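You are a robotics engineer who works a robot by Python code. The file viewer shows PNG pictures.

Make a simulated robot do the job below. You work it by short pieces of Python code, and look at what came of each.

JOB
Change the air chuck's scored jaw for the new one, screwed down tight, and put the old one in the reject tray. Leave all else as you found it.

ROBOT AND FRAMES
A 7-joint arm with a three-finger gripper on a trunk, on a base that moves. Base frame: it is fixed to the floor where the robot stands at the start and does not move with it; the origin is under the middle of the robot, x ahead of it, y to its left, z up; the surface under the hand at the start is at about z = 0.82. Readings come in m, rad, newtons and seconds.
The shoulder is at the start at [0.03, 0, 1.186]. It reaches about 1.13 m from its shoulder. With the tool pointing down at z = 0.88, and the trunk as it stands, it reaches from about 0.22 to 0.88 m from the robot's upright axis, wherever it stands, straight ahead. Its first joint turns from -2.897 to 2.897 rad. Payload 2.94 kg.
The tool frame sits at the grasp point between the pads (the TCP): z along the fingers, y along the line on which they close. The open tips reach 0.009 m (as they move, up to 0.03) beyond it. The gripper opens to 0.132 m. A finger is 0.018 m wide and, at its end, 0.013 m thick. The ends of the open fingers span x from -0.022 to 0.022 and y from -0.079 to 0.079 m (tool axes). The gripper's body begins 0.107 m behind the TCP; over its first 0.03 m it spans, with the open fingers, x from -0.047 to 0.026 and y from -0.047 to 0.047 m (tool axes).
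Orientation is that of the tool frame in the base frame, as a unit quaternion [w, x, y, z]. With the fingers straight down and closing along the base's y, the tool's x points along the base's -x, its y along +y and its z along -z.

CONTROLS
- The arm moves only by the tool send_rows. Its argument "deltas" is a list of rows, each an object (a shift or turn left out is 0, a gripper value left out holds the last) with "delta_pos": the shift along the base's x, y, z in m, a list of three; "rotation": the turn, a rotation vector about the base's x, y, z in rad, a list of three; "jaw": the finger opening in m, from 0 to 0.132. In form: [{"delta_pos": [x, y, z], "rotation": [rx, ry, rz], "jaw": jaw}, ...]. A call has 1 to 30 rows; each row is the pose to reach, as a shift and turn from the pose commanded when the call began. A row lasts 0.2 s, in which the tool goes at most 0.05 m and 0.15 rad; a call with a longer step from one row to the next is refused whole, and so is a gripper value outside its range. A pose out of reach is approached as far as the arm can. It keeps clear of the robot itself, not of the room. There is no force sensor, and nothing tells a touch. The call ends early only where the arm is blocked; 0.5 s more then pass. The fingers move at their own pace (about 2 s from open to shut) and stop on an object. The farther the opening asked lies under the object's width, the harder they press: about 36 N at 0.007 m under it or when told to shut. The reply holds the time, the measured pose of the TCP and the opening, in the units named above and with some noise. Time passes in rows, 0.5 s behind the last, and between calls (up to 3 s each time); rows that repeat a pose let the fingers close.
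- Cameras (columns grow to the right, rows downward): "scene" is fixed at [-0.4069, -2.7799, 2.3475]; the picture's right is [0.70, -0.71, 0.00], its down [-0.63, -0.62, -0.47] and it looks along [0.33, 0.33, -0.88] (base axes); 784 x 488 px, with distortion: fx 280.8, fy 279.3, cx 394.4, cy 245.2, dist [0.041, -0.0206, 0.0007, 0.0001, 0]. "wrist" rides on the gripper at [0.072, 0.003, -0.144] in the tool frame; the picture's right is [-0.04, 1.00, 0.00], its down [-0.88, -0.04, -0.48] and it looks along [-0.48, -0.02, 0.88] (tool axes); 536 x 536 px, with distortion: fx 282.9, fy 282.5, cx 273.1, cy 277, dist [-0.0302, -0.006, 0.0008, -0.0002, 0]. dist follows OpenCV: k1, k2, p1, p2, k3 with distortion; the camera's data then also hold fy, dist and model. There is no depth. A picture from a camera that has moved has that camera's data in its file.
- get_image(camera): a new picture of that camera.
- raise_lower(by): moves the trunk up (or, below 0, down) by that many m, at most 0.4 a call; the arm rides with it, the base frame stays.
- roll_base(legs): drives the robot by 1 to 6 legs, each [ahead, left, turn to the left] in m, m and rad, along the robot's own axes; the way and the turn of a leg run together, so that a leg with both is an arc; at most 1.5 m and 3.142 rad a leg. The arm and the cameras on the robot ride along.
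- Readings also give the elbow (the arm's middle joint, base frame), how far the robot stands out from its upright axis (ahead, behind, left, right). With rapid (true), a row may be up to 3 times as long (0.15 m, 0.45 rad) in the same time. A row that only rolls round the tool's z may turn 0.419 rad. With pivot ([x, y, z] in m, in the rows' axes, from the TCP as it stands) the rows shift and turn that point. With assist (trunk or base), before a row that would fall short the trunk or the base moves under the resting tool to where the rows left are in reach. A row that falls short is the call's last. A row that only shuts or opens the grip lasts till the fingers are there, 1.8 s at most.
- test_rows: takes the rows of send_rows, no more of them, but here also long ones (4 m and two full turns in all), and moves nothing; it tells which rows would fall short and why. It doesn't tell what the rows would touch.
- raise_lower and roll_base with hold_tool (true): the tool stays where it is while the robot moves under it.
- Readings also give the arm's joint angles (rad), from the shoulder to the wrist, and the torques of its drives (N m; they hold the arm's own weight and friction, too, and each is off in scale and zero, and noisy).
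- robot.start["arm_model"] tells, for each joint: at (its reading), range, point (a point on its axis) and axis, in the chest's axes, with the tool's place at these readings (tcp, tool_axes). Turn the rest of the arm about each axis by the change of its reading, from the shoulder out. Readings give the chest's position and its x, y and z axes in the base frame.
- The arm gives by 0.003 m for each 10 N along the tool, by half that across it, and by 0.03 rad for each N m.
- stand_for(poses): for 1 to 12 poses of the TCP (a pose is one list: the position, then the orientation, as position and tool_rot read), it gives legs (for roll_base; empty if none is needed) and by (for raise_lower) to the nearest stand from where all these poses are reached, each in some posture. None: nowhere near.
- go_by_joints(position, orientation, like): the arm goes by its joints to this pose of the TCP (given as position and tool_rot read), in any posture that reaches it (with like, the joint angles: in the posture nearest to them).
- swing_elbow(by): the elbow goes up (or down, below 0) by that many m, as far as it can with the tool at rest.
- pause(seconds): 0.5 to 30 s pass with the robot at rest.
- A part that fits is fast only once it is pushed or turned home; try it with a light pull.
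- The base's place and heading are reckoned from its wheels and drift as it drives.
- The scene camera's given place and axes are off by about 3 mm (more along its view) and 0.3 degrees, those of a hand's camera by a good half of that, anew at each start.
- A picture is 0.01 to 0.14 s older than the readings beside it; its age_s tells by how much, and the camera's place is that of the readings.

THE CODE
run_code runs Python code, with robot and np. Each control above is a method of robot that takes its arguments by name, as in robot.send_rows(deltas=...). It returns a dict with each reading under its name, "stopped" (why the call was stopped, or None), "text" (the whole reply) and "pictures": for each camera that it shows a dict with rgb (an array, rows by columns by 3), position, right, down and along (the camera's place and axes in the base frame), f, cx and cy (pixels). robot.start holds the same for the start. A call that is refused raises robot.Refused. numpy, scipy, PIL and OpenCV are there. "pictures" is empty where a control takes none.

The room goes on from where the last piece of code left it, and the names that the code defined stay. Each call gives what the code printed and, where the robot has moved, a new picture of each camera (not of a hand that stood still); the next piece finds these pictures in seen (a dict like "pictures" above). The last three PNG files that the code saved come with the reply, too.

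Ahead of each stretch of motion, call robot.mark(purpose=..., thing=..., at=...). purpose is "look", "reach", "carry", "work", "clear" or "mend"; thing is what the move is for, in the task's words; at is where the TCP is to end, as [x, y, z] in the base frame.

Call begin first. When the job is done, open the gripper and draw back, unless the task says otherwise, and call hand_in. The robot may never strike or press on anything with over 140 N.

Request:
begin()

```text
The code runs in /workdir/runs/start0.
time_s: 0.0
position: [0.5144, -0.1921, 1.0993]
tool_rot: [-0.001, 0.0, 1.0, 0.001]
finger_gap: 0.1318
joint angles: [0.38, 0.089, 0.401, 1.728, 0.002, 0.92, -0.382]
joint torques: [-0.64, -30.52, -15.01, -14.08, 0.2, 0.11, 0.18]
elbow: [0.1793, -0.0566, 1.5865]
trunk travel left (down, up): [-0.25, 0.29]
robot x, y, heading: [0.0026, 0.0003, -0.005]
stands out: [0.577, 0.27, 0.27, 0.281]
chest position: [0.0048, -0.0008, 1.1853]
chest axes: [[1.0, 0.0, -0.0038], [0.0, 1.0, 0.0004], [0.0038, -0.0004, 1.0]]
at 0 s; pictures: scene, wrist
```

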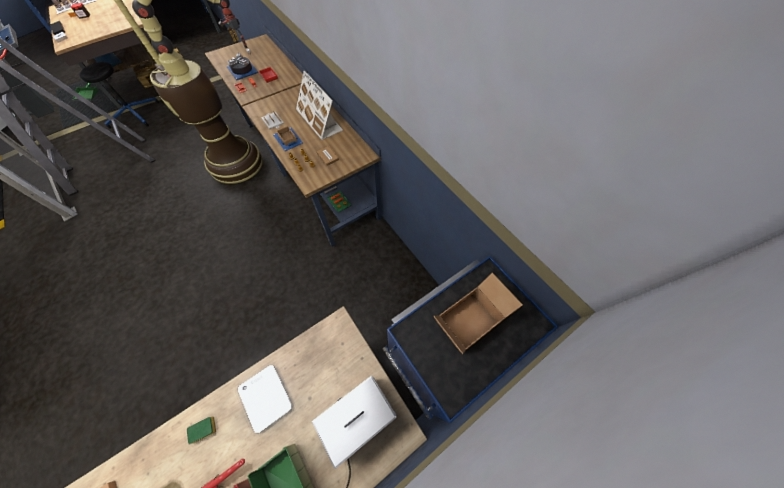

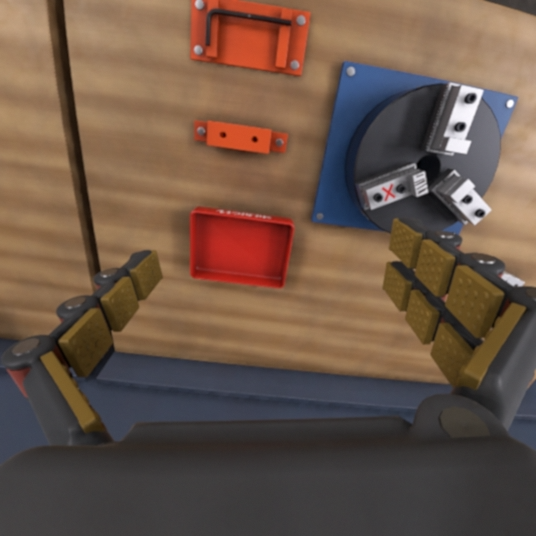

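```python
from PIL import Image
import cv2, json
s=robot.start
print(s.keys())
print(s['arm_model'])
for k,p in s['pictures'].items():
    print(k,{a:b for a,b in p.items() if a!='rgb'})
def up(rgb,box,sc,name):
    x0,y0,x1,y1=box
    im=Image.fromarray(rgb[y0:y1,x0:x1]).resize(((x1-x0)*sc,(y1-y0)*sc),Image.BICUBIC)
    im.save(name)
W=s['pictures']['wrist']['rgb'];S=s['pictures']['scene']['rgb']
up(W,(300,40,536,330),4,'a.png')
up(S,(190,10,390,200),6,'b.png')
up(W,(160,0,340,300),4,'c.png')
```

```text
dict_keys(['stopped', 'text', 'time_s', 'position', 'tool_rot', 'finger_gap', 'joint angles', 'joint torques', 'elbow', 'trunk travel left (down, up)', 'robot x, y, heading', 'stands out', 'chest position', 'chest axes', 'pictures', 'arm_model'])
{'at': [0.38083, 0.08954, 0.40195, 1.72735, 0.00122, 0.92031, -0.38153], 'range': [[-2.86234, 2.86234], [-1.46608, 2.05949], [-0.45379, 1.65806], [0.03491, 2.56563], [-2.86234, 2.86234], [-2.00713, 2.00713], [-3.00197, 3.00197]], 'point': [[0.0262, 0.0004, -0.1768], [0.0255, 0.0005, 0.0012], [0.0432, -0.0069, 0.2239], [0.1745, -0.0596, 0.402], [0.2958, -0.1081, 0.3559], [0.5042, -0.1914, 0.1873], [0.5046, -0.1914, 0.1173]], 'axis': [[0.0038, -0.0004, -1.0], [0.3717, 0.9283, 0.001], [0.3717, 0.9283, 0.001], [0.3717, 0.9283, 0.001], [0.7425, -0.2966, -0.6006], [0.3724, 0.9281, 0.002], [0.0065, -0.0004, -1.0]], 'slides': [False, False, False, False, False, False, False], 'tcp': [0.5059, -0.1915, -0.0807], 'tool_axes': [[-1.0, 0.0, -0.0065], [0.0, 1.0, -0.0004], [0.0065, -0.0004, -1.0]]}
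scene {'position': array([-0.4069, -2.7799,  2.3475]), 'right': array([ 0.7034, -0.7107,  0.    ]), 'down': array([-0.6282, -0.6217, -0.4679]), 'along': array([ 0.3325,  0.3291, -0.8838]), 'f': 280.8, 'cx': 394.4, 'cy': 245.2, 'fy': 279.3, 'dist': array([ 0.041 , -0.0206,  0.0007,  0.0001,  0.    ]), 'model': 'radial', 'age_s': 0.042}
wrist {'position': array([ 0.4417, -0.1896,  1.2427]), 'right': array([4.45e-02, 9.99e-01, 6.00e-04]), 'down': array([ 0.8795, -0.0395,  0.4742]), 'along': array([ 0.4738, -0.0205, -0.8804]), 'f': 282.9, 'cx': 273.1, 'cy': 277.0, 'fy': 282.5, 'dist': array([-0.0302, -0.006 ,  0.0008, -0.0002,  0.    ]), 'model': 'radial', 'age_s': 0.036}
at 0 s; pictures: a.png, b.png, c.png
```

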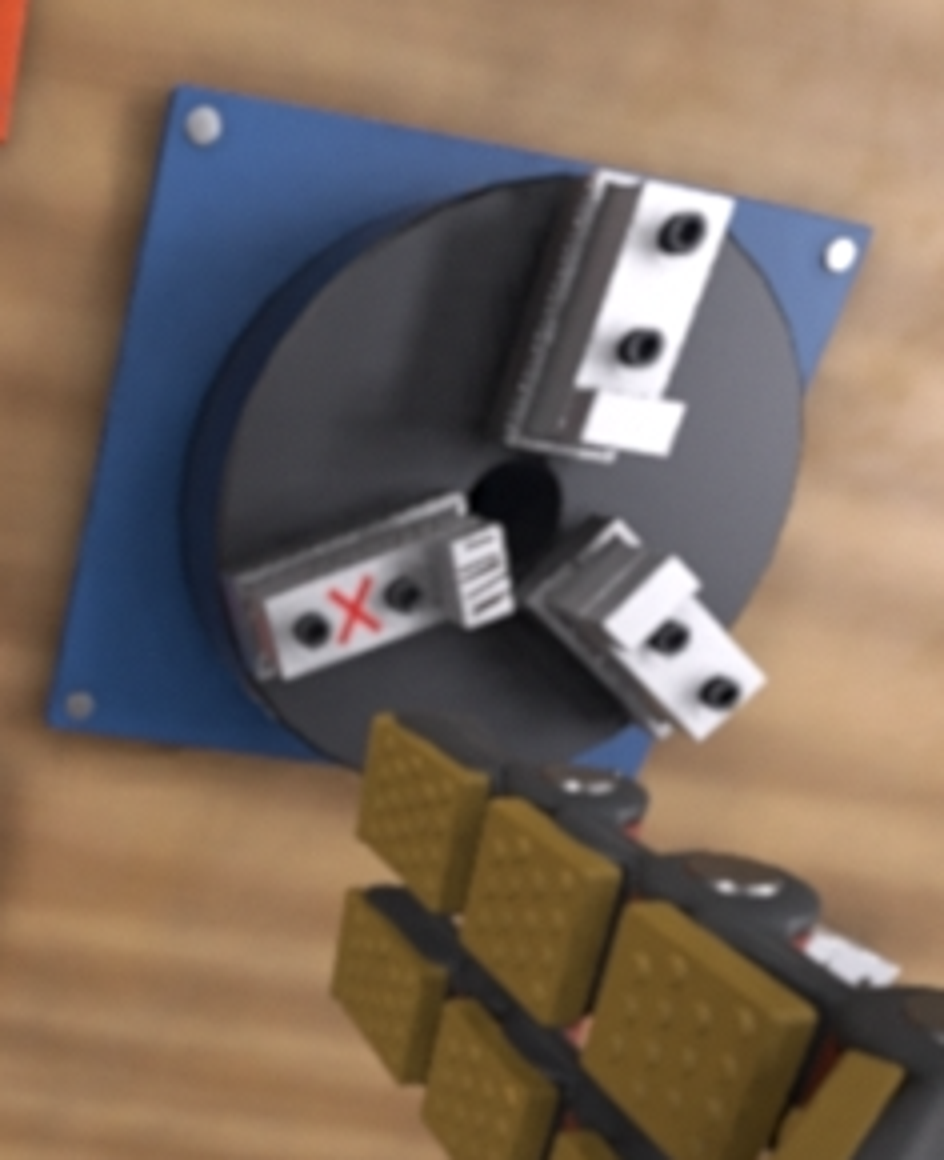

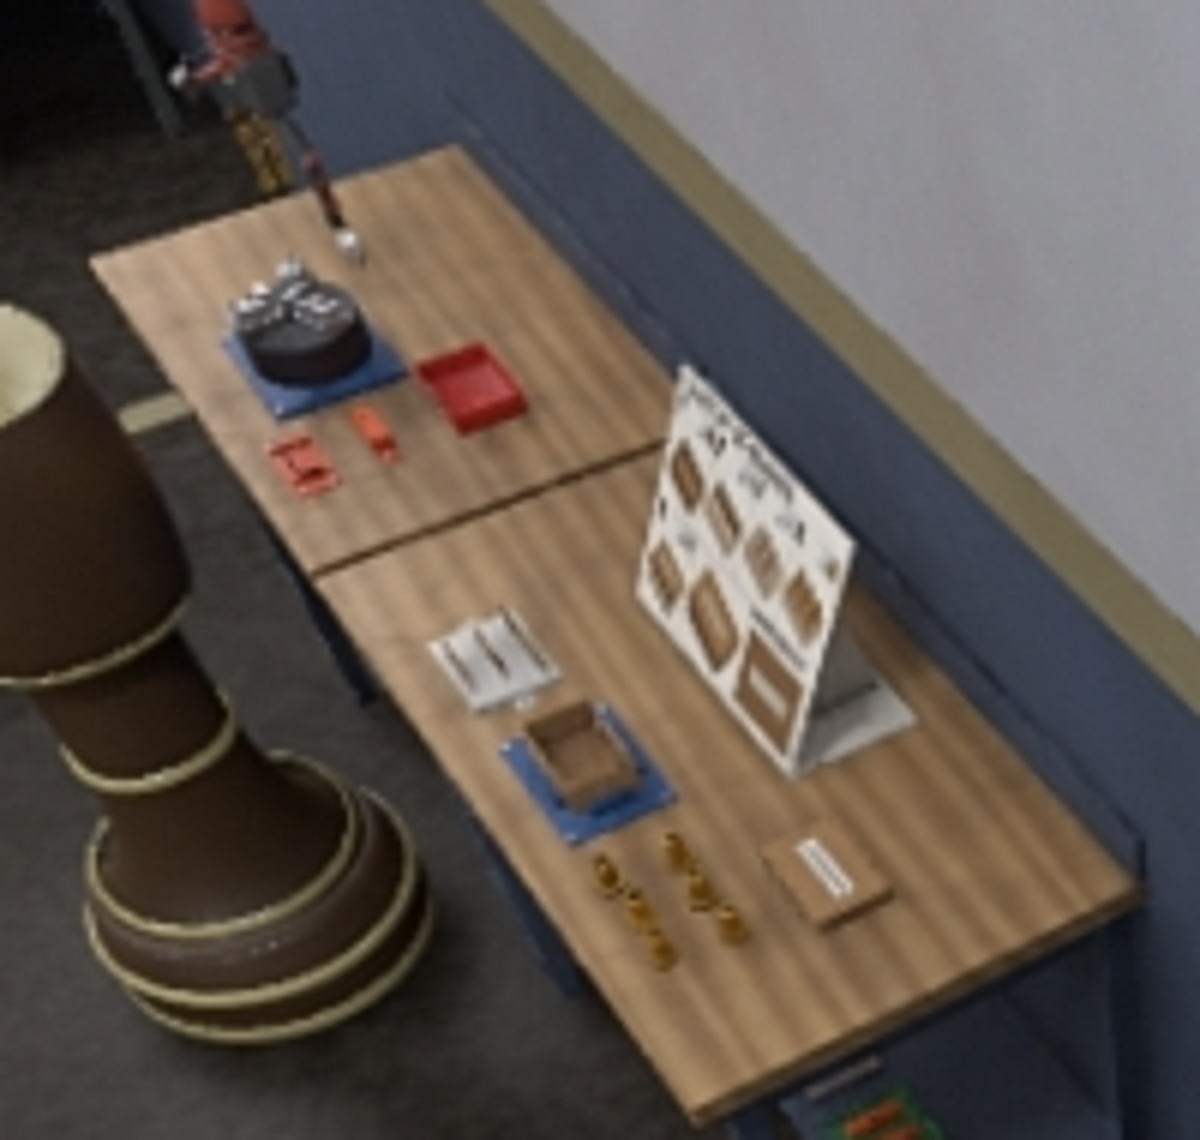

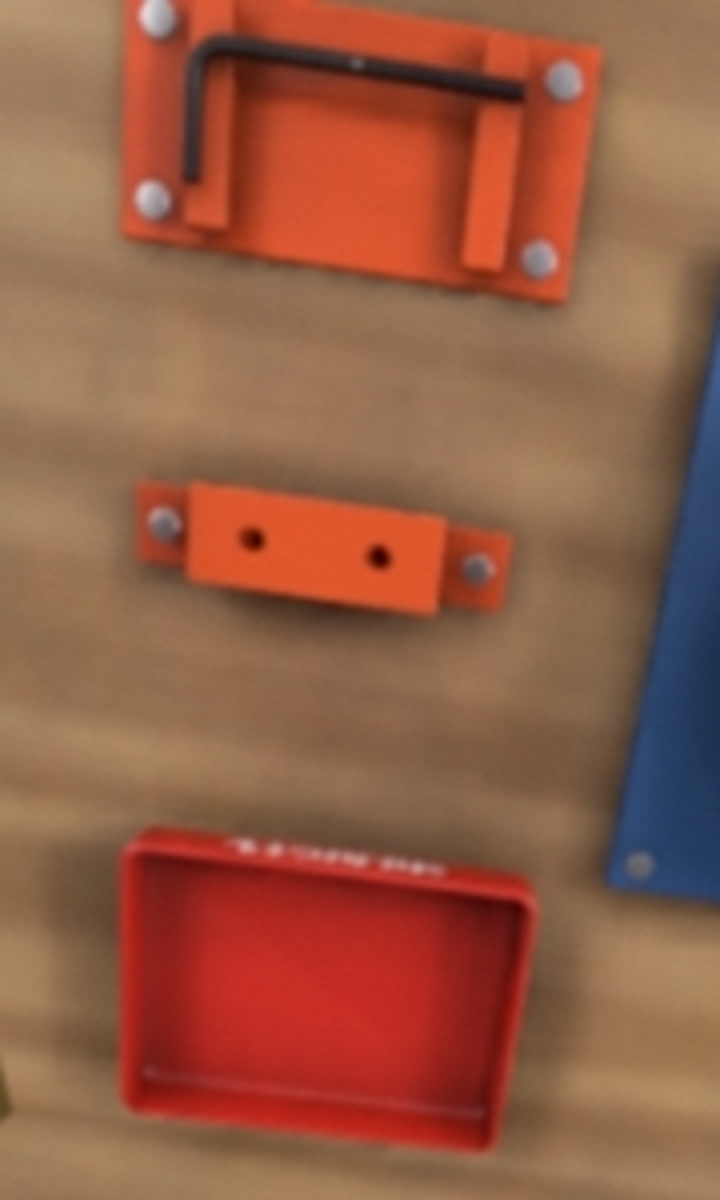

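```python
from scipy.spatial.transform import Rotation as Rot
from scipy.optimize import least_squares
np.set_printoptions(precision=4,suppress=True,linewidth=160)
def Kof(p): return np.array([[p['f'],0,p['cx']],[0,p.get('fy',p['f']),p['cy']],[0,0,1.]])
def Rof(p):
    R=np.array([p['right'],p['down'],p['along']]).T
    u,_,vt=np.linalg.svd(R); return u@vt
def ray(p,uv):
    n=cv2.undistortPoints(np.array(uv,float).reshape(-1,1,2),Kof(p),np.array(p['dist'],float)).reshape(-1,2)
    d=np.c_[n,np.ones(len(n))]@Rof(p).T
    return d/np.linalg.norm(d,axis=1)[:,None]
def onz(p,uv,z):
    d=ray(p,uv);o=np.array(p['position'])
    return o+d*((z-o[2])/d[:,2])[:,None]
def proj(p,X):
    X=np.array(X,float).reshape(-1,3)
    c=(X-np.array(p['position']))@Rof(p)
    return cv2.projectPoints(c,np.zeros(3),np.zeros(3),Kof(p),np.array(p['dist'],float))[0].reshape(-1,2)
def tri(obs):
    A=np.zeros((3,3));b=np.zeros(3)
    for p,uv in obs:
        d=ray(p,uv)[0];M=np.eye(3)-np.outer(d,d);A+=M;b+=M@np.array(p['position'])
    X=np.linalg.solve(A,b)
    return X,[np.round(proj(p,X)[0]-np.array(uv),1) for p,uv in obs]
r=robot.get_image(camera='wrist'); print(r.keys()); print(r['text'])
def avg(cam,n=6):
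    ps=[robot.get_image(camera=cam) for _ in range(n)]
    q=dict(ps[0]['pictures'][cam])
    q['rgbf']=np.mean([x['pictures'][cam]['rgb'].astype(float) for x in ps],0)
    q['rgb']=np.clip(q['rgbf']+.5,0,255).astype(np.uint8)
    for k in ['position','right','down','along']:
        a=np.array([x['pictures'][cam][k] for x in ps]); q[k]=a.mean(0); q[k+'_sd']=a.std(0)
    return q,ps
w0,ps=avg('wrist');s0,_=avg('scene')
print({k:v for k,v in w0.items() if not k.startswith('rgb')})
for n,uv,z in [('plate c',[(344,62),(517,97),(312,221)],0.83),('key',[(209,12),(291,23),(208,45)],0.85),('holder',[(223,135),(255,139)],0.85),('tray',[(192,211),(294,224),(191,277),(284,287)],0.85),('scr',[(378,197),(400,188),(470,98),(459,127),(467,199),(480,213)],0.92),('new',[(512,279)],0.85)]:
    print(n,onz(w0,uv,z))
print(onz(s0,[(190+345/6,10+245/6)],0.84))
up(s0['rgb'],(215,20,295,100),12,'b.png')
up(w0['rgb'],(340,140,536,320),6,'a.png')
```

```text
dict_keys(['stopped', 'text', 'taken', 'pictures'])
taken
{'position': array([ 0.4417, -0.1896,  1.2427]), 'right': array([0.0445, 0.999 , 0.0006]), 'down': array([ 0.8795, -0.0395,  0.4742]), 'along': array([ 0.4738, -0.0205, -0.8804]), 'f': 282.9, 'cx': 273.1, 'cy': 277.0, 'fy': 282.5, 'dist': array([-0.0302, -0.006 ,  0.0008, -0.0002,  0.    ]), 'model': 'radial', 'age_s': 0.036, 'position_sd': array([0., 0., 0.]), 'right_sd': array([0., 0., 0.]), 'down_sd': array([0., 0., 0.]), 'along_sd': array([0., 0., 0.])}
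plate c [[ 0.3752 -0.1015  0.83  ]
 [ 0.4154  0.1247  0.83  ]
 [ 0.5709 -0.1367  0.83  ]]
key [[ 0.3262 -0.2531  0.85  ]
 [ 0.3403 -0.1653  0.85  ]
 [ 0.3558 -0.2581  0.85  ]]
holder [[ 0.4484 -0.2523  0.85  ]
 [ 0.4549 -0.2127  0.85  ]]
tray [[ 0.5424 -0.3079  0.85  ]
 [ 0.568  -0.165   0.85  ]
 [ 0.6472 -0.3284  0.85  ]
 [ 0.6721 -0.1821  0.85  ]]
scr [[ 0.5177 -0.0739  0.92  ]
 [ 0.5086 -0.0503  0.92  ]
 [ 0.422   0.0071  0.92  ]
 [ 0.4483  0.0019  0.92  ]
 [ 0.5234  0.0298  0.92  ]
 [ 0.5405  0.0501  0.92  ]]
new [[0.6738 0.1893 0.85  ]]
[[0.6647 0.2147 0.84  ]]
at 0 s; pictures: b.png, a.png
```

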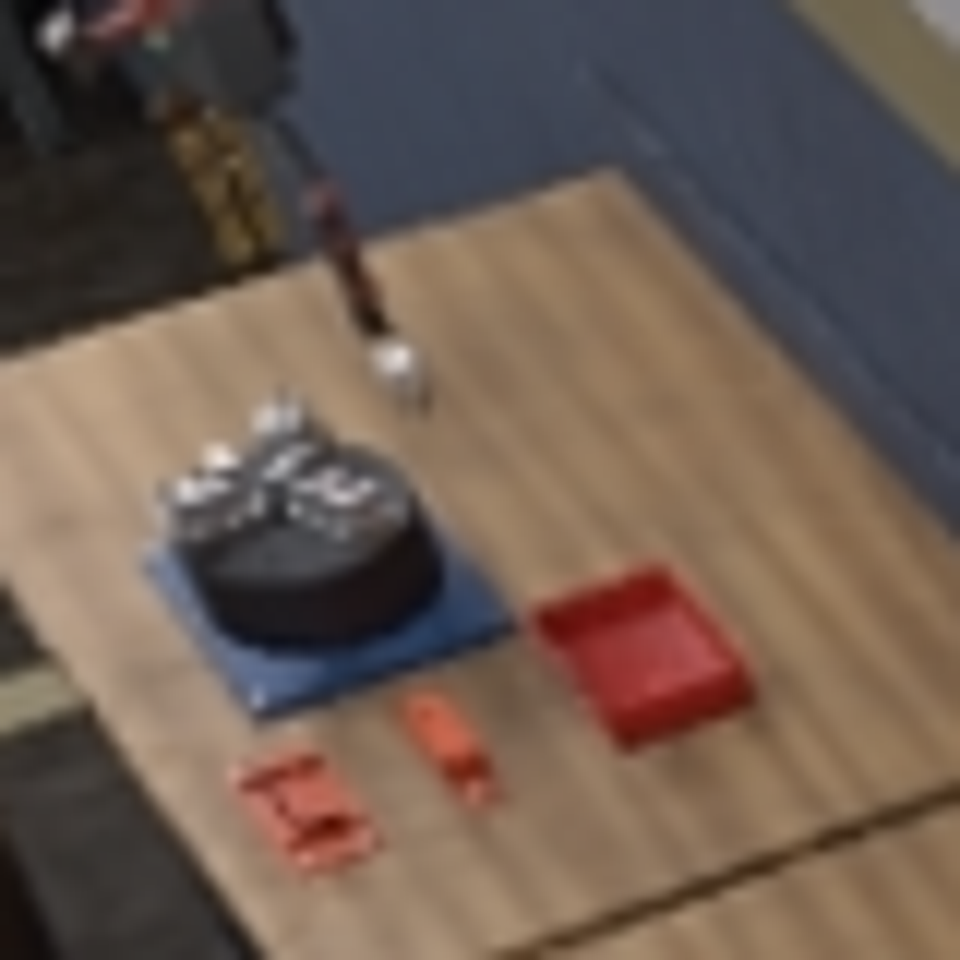

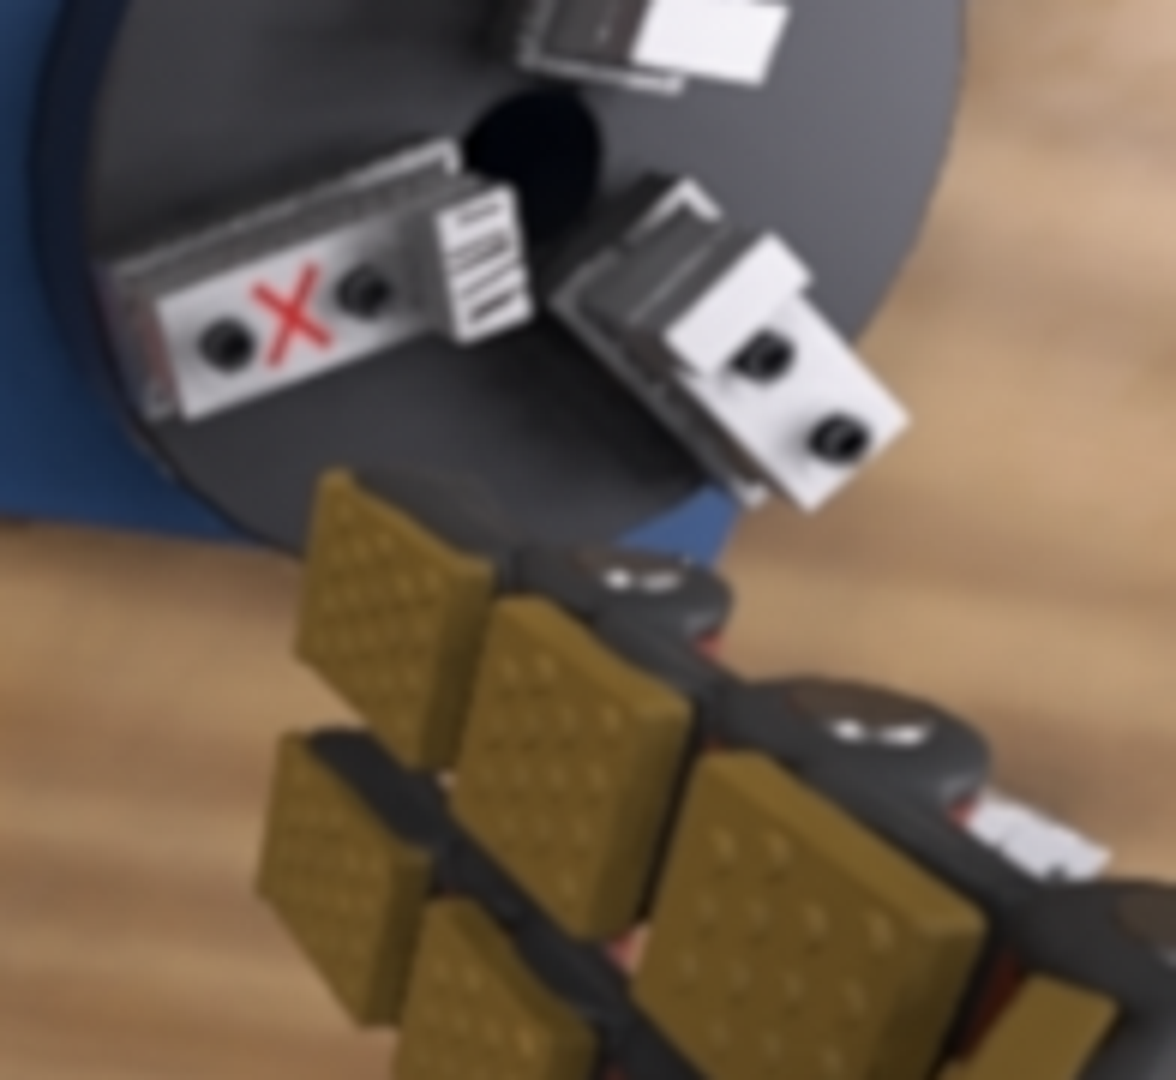

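```python
for z in [0.88,0.89,0.90,0.91,0.92]:
    print(z,onz(w0,[(429,166)],z), onz(w0,[(355,175),(501,150),(445,84)],z).ravel())
# jaws' step corners: 3-fold symmetry
for z in [0.92,0.93,0.94,0.95,0.96]:
    P=onz(w0,[(420.5,184),(458.5,146),(463,190.5)],z); print(z,P.mean(0),np.linalg.norm(P-P.mean(0),axis=1))
    P=onz(w0,[(378,197),(470,98),(480,213)],z); print('   scr',P.mean(0),np.linalg.norm(P-P.mean(0),axis=1))
print(robot.test_rows(deltas=[{'delta_pos':[0.07,0.125,-0.09]}])['text'])
import inspect
print([a for a in dir(robot) if not a.startswith('_')])
```

```text
0.88 [[ 0.4915 -0.0014  0.88  ]] [ 0.4991 -0.0913  0.88    0.475   0.0841  0.88    0.4058  0.      0.88  ]
0.89 [[ 0.4902 -0.0066  0.89  ]] [ 0.4975 -0.094   0.89    0.4741  0.0766  0.89    0.4068 -0.0052  0.89  ]
0.9 [[ 0.4888 -0.0118  0.9   ]] [ 0.4959 -0.0967  0.9     0.4732  0.069   0.9     0.4077 -0.0104  0.9   ]
0.91 [[ 0.4874 -0.0169  0.91  ]] [ 0.4944 -0.0994  0.91    0.4722  0.0615  0.91    0.4087 -0.0157  0.91  ]
0.92 [[ 0.486  -0.0221  0.92  ]] [ 0.4928 -0.1022  0.92    0.4713  0.054   0.92    0.4097 -0.0209  0.92  ]
0.92 [0.495  0.0001 0.92  ] [0.0297 0.029  0.0291]
   scr [ 0.4934 -0.0056  0.92  ] [0.0726 0.0725 0.0729]
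0.93 [ 0.4934 -0.0057  0.93  ] [0.0288 0.0281 0.0282]
   scr [ 0.4918 -0.0113  0.93  ] [0.0703 0.0703 0.0706]
0.94 [ 0.4917 -0.0116  0.94  ] [0.0279 0.0272 0.0273]
   scr [ 0.4902 -0.017   0.94  ] [0.0681 0.068  0.0684]
0.95 [ 0.4901 -0.0175  0.95  ] [0.027  0.0263 0.0264]
   scr [ 0.4886 -0.0227  0.95  ] [0.0658 0.0658 0.0661]
0.96 [ 0.4884 -0.0234  0.96  ] [0.0261 0.0254 0.0255]
   scr [ 0.487  -0.0284  0.96  ] [0.0636 0.0635 0.0639]
every row is in reach
['Refused', 'start']
at 0 s; pictures: scene, wrist
```

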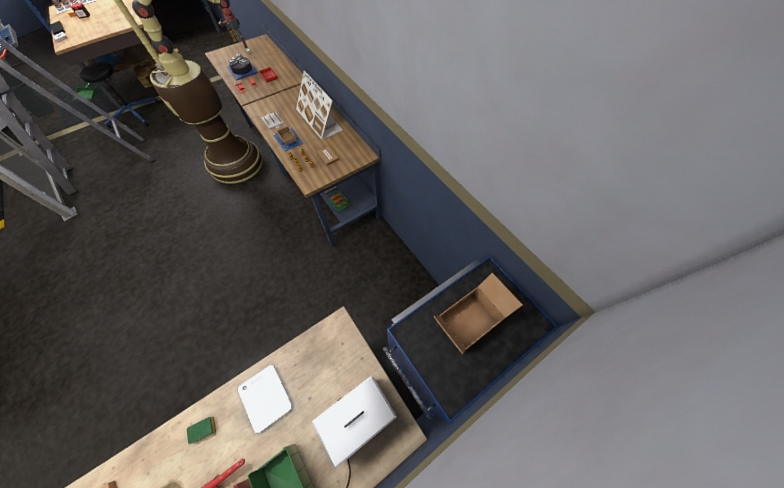

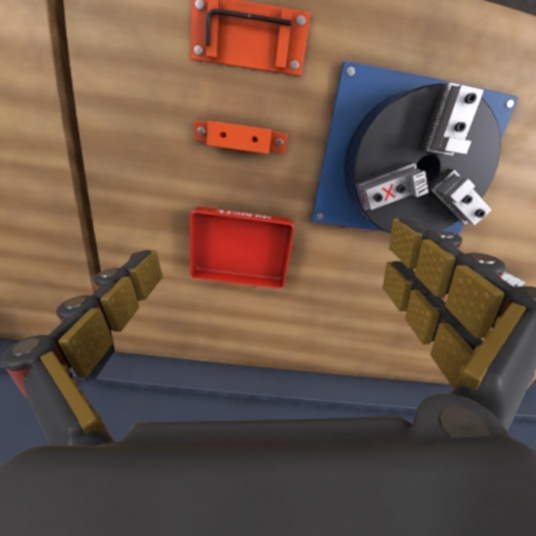

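```python
def q2R(q): return Rot.from_quat([q[1],q[2],q[3],q[0]]).as_matrix()
def R2q(R):
    q=Rot.from_matrix(R).as_quat(); return [q[3],q[0],q[1],q[2]]
def rv(v): return Rot.from_rotvec(v).as_matrix()
def Rz(a): return rv([0,0,a])
RD=np.diag([-1.,1,-1])
class St: pass
C=St(); C.p=np.array(s['position']); C.R=RD.copy(); C.jaw=0.132; C.last=s; LOG=[]
def mkrows(poses):
    rows=[]
    for p,R,j in poses:
        d={'delta_pos':[float(x) for x in (np.array(p)-C.p)],'rotation':[float(x) for x in Rot.from_matrix(R@C.R.T).as_rotvec()]}
        if j is not None: d['jaw']=float(j)
        rows.append(d)
    return rows
def send(poses,verbose=True,**kw):
    out=None
    for i in range(0,len(poses),30):
        ch=poses[i:i+30]
        out=robot.send_rows(deltas=mkrows(ch),**kw)
        C.p=np.array(ch[-1][0],float);C.R=ch[-1][1].copy()
        for x in ch:
            if x[2] is not None: C.jaw=x[2]
        C.last=out; LOG.append((C.p.copy(),C.R.copy(),C.jaw,{k:v for k,v in out.items() if k!='pictures'}))
        if out['stopped']:
            print('STOPPED',out['text']); break
    if verbose: rep(out)
    return out
def rep(o):
    e=np.array(o['position'])-C.p; er=Rot.from_matrix(q2R(o['tool_rot'])@C.R.T).as_rotvec()
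    print('t',o['time_s'],'pos',np.array(o['position']),'err mm',np.round(e*1e3,1),'rot mrad',np.round(er*1e3,0),'gap',o['finger_gap'],'\n   q',o['joint angles'],'tq',o['joint torques'])
def seg(p0,R0,p1,R1,j=None,v=0.04,w=0.12,n=None,ease=True):
    p0=np.array(p0,float);p1=np.array(p1,float)
    a=Rot.from_matrix(R1@R0.T).as_rotvec()
    k=1.5 if ease else 1
    if n is None: n=max(1,int(np.ceil(k*max(np.linalg.norm(p1-p0)/v,np.linalg.norm(a)/w))))
    out=[]
    for i in range(1,n+1):
        t=i/n
        if ease: t=t*t*(3-2*t)
        out.append((p0+(p1-p0)*t,rv(a*t)@R0,j))
    return out
def go(p,R=None,j=None,**kw):
    return send(seg(C.p,C.R,p,C.R if R is None else R,j,**kw))
tgt=[0.575,-0.062,0.985]
robot.mark(purpose='look',thing="scored jaw's screws",at=tgt)
o=go(tgt,RD,0.03)
print(o['text'])
w1,_=avg('wrist')
print({k:v for k,v in w1.items() if not k.startswith('rgb')})
up(w1['rgb'],(190,70,370,210),7,'a.png')
```

```text
t 2.6 pos [ 0.5738 -0.0605  0.9883] err mm [-1.2  1.5  3.3] rot mrad [ 4.  0. -2.] gap 0.0303 
   q [0.113, 0.25, 0.492, 1.674, 0.005, 0.723, -0.115] tq [-0.43, -35.01, -15.51, -12.58, 0.07, 0.11, 0.2]
time_s: 2.6
position: [0.5738, -0.0605, 0.9883]
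tool_rot: [0.0, 0.001, 1.0, 0.002]
finger_gap: 0.0303
joint angles: [0.113, 0.25, 0.492, 1.674, 0.005, 0.723, -0.115]
joint torques: [-0.43, -35.01, -15.51, -12.58, 0.07, 0.11, 0.2]
elbow: [0.2657, -0.0239, 1.5416]
joints allow a turn about the tool's z of: [2.967, -2.793]
trunk travel left (down, up): [-0.25, 0.29]
robot x, y, heading: [0.0026, 0.0003, -0.005]
stands out: [0.631, 0.27, 0.27, 0.27]
chest position: [0.0048, 0.0015, 1.1848]
chest axes: [[1.0, 0.0, -0.0044], [0.0, 1.0, -0.0004], [0.0044, 0.0004, 1.0]]
{'position': array([ 0.5032, -0.0588,  1.1315]), 'right': array([0.0429, 0.9991, 0.0018]), 'down': array([ 0.8781, -0.0387,  0.477 ]), 'along': array([ 0.4766, -0.0188, -0.879 ]), 'f': 282.9, 'cx': 273.1, 'cy': 277.0, 'fy': 282.5, 'dist': array([-0.0302, -0.006 ,  0.0008, -0.0002,  0.    ]), 'model': 'radial', 'age_s': 0.041, 'position_sd': array([0., 0., 0.]), 'right_sd': array([0., 0., 0.]), 'down_sd': array([0., 0., 0.]), 'along_sd': array([0., 0., 0.])}
at 3 s; pictures: scene, wrist, a.png
```

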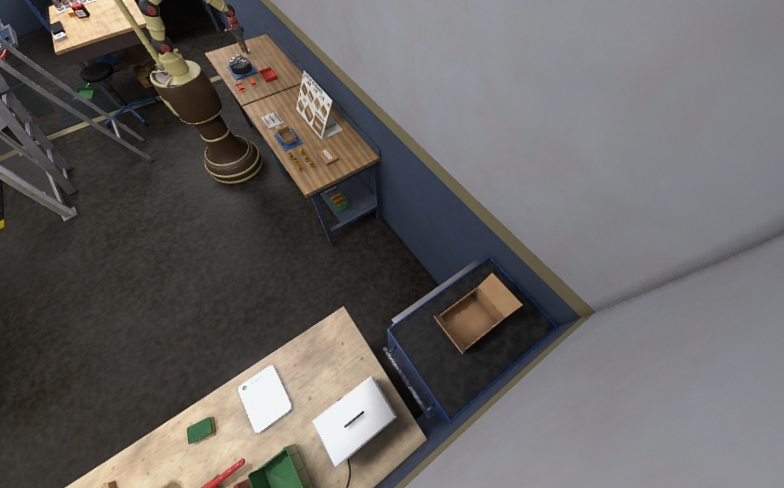

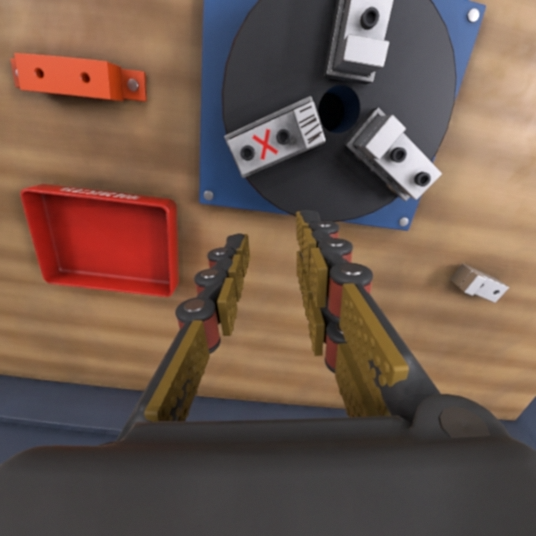

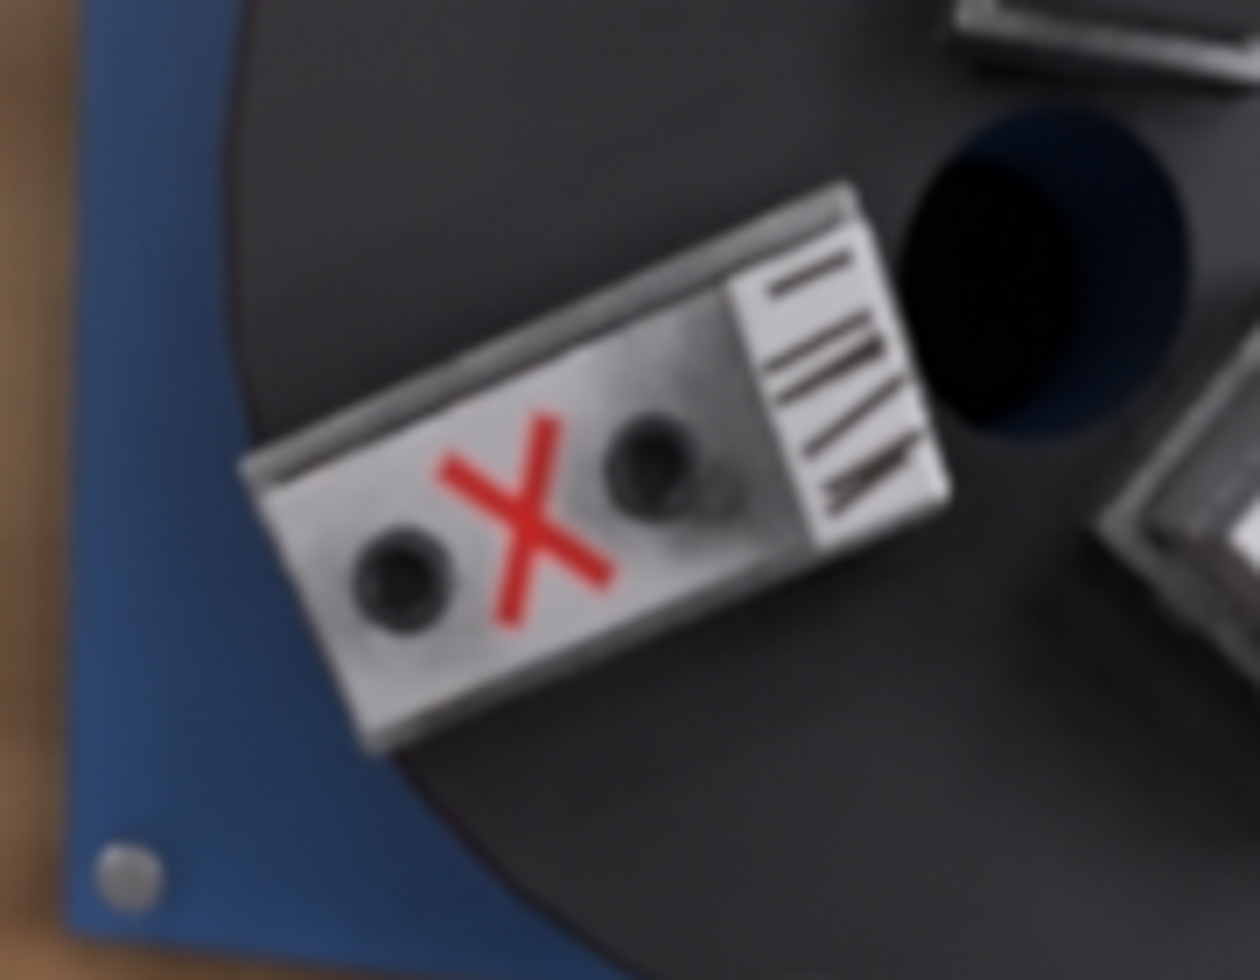

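```python
def upf(rgbf,box,sc,name=None,lo=0,hi=255,gam=1,interp=cv2.INTER_CUBIC,grid=0):
    x0,y0,x1,y1=box
    a=np.asarray(rgbf,np.float32)[y0:y1,x0:x1]
    a=cv2.resize(a,None,fx=sc,fy=sc,interpolation=interp)
    a=(np.clip((a-lo)/(hi-lo),0,1)**gam*255).astype(np.uint8).copy()
    if grid:
        for x in range((x0//grid+1)*grid,x1,grid):
            X=int((x-x0+.5)*sc); cv2.line(a,(X,0),(X,12),(0,255,0),1); cv2.putText(a,str(x),(X-12,26),0,.4,(0,255,0),1)
        for y in range((y0//grid+1)*grid,y1,grid):
            Y=int((y-y0+.5)*sc); cv2.line(a,(0,Y),(12,Y),(0,255,0),1); cv2.putText(a,str(y),(14,Y+4),0,.4,(0,255,0),1)
    if name: Image.fromarray(a).save(name)
    return a
w1,_=avg('wrist',16)
print(w1['position'],w1['along'])
a=upf(w1['rgbf'],(235,140,261,166),20,lo=15,hi=80);b=upf(w1['rgbf'],(270,124,296,150),20,lo=15,hi=80)
c=upf(w1['rgbf'],(357,4,383,30),20,lo=5,hi=80);d=upf(w1['rgbf'],(385,141,411,167),20,lo=5,hi=80)
Image.fromarray(np.vstack([np.hstack([a,b]),np.hstack([c,d])])).save('a.png')
upf(w1['rgbf'],(440,250,520,315),14,'b.png',grid=10)
upf(w1['rgbf'],(315,0,455,210),6,'c.png',gam=0.7,grid=10)
```

```text
[ 0.5032 -0.0588  1.1315] [ 0.4766 -0.0188 -0.879 ]
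at 3 s; pictures: a.png, b.png, c.png
```

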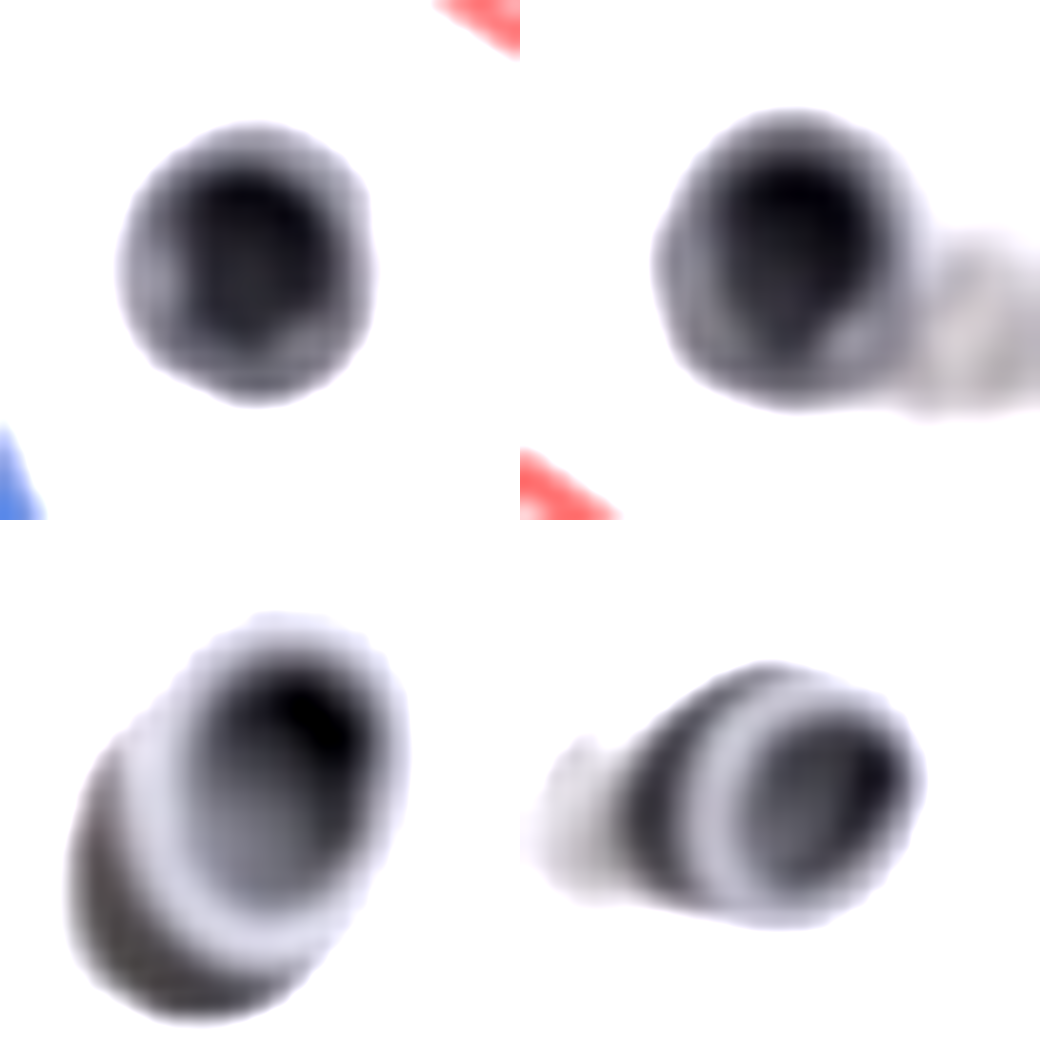

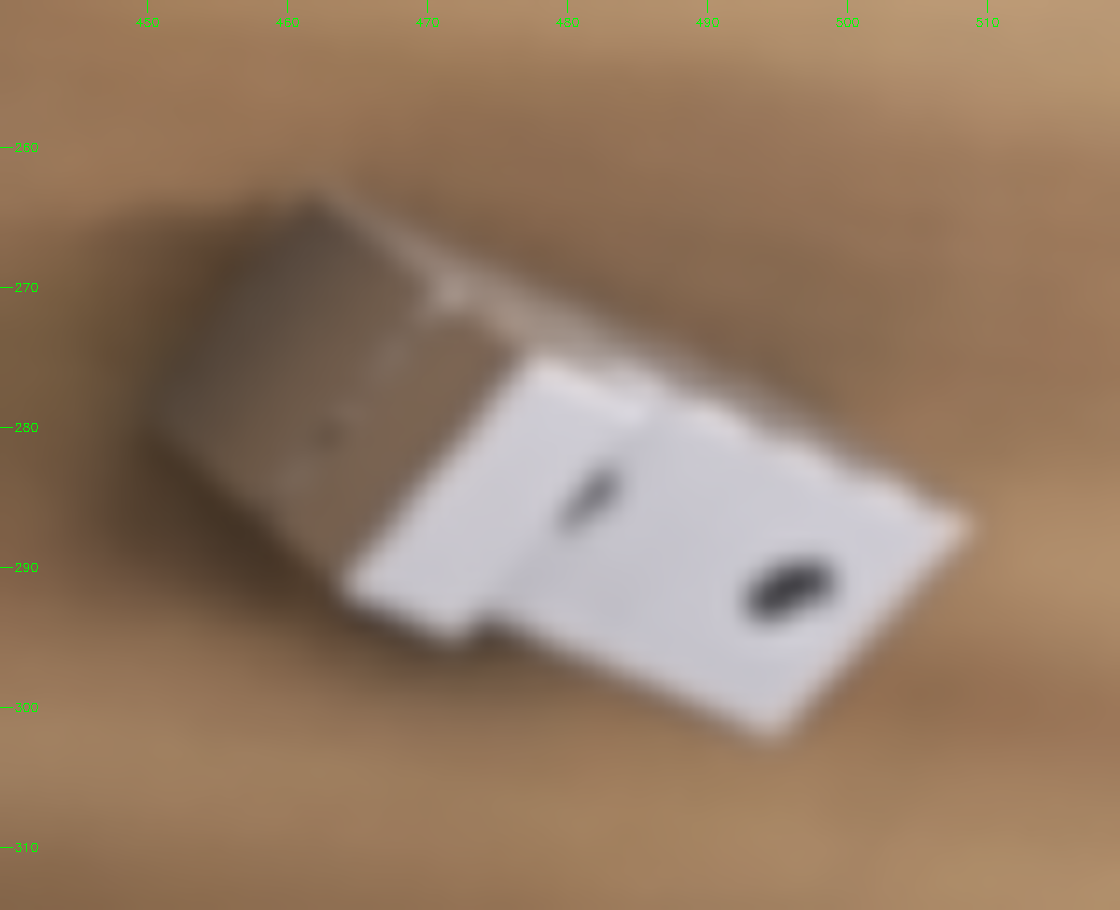

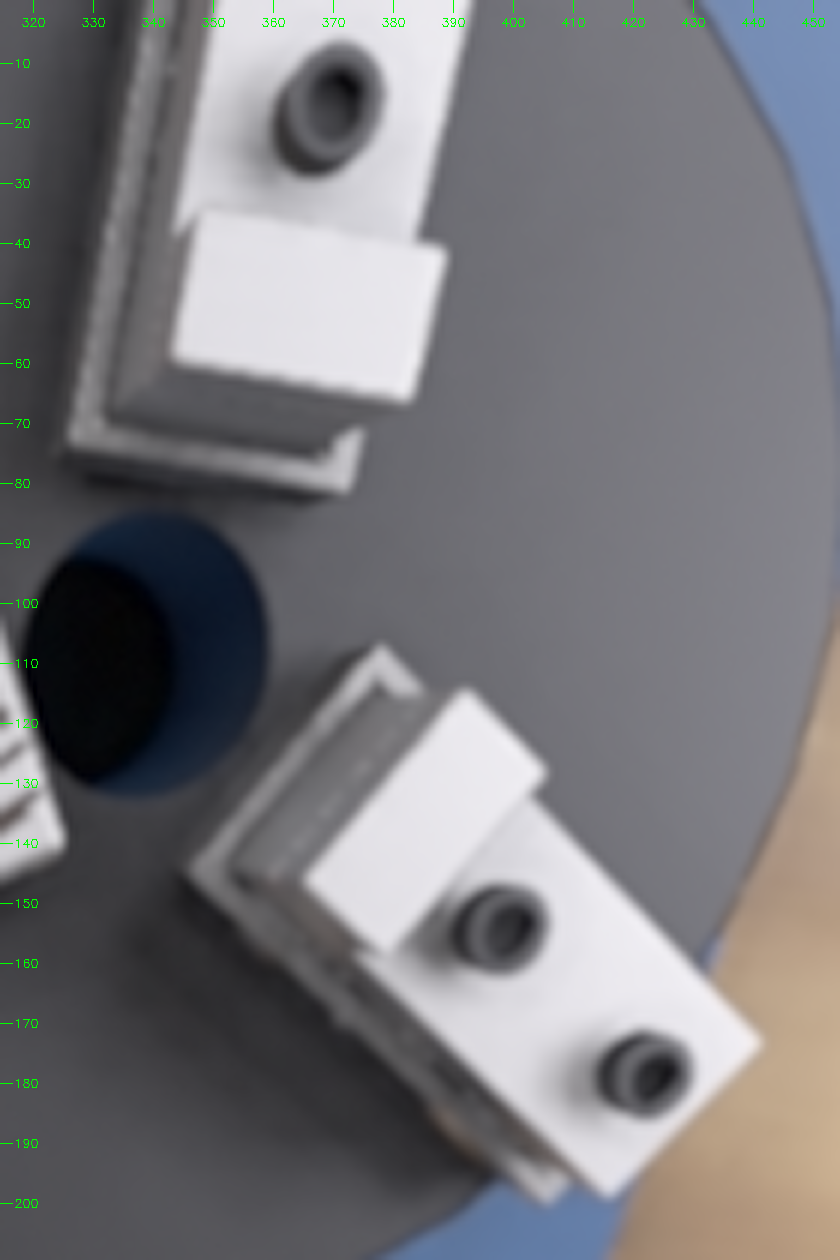

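```python
upf(w0['rgbf'],(410,75,510,235),8,'a.png',gam=0.7,grid=10)
upf(w0['rgbf'],(345,155,440,220),12,'b.png',gam=0.7,grid=10)
upf(w1['rgbf'],(215,88,335,185),10,'c.png',gam=0.8,grid=10)
```

```text
at 3 s; pictures: a.png, b.png, c.png
```

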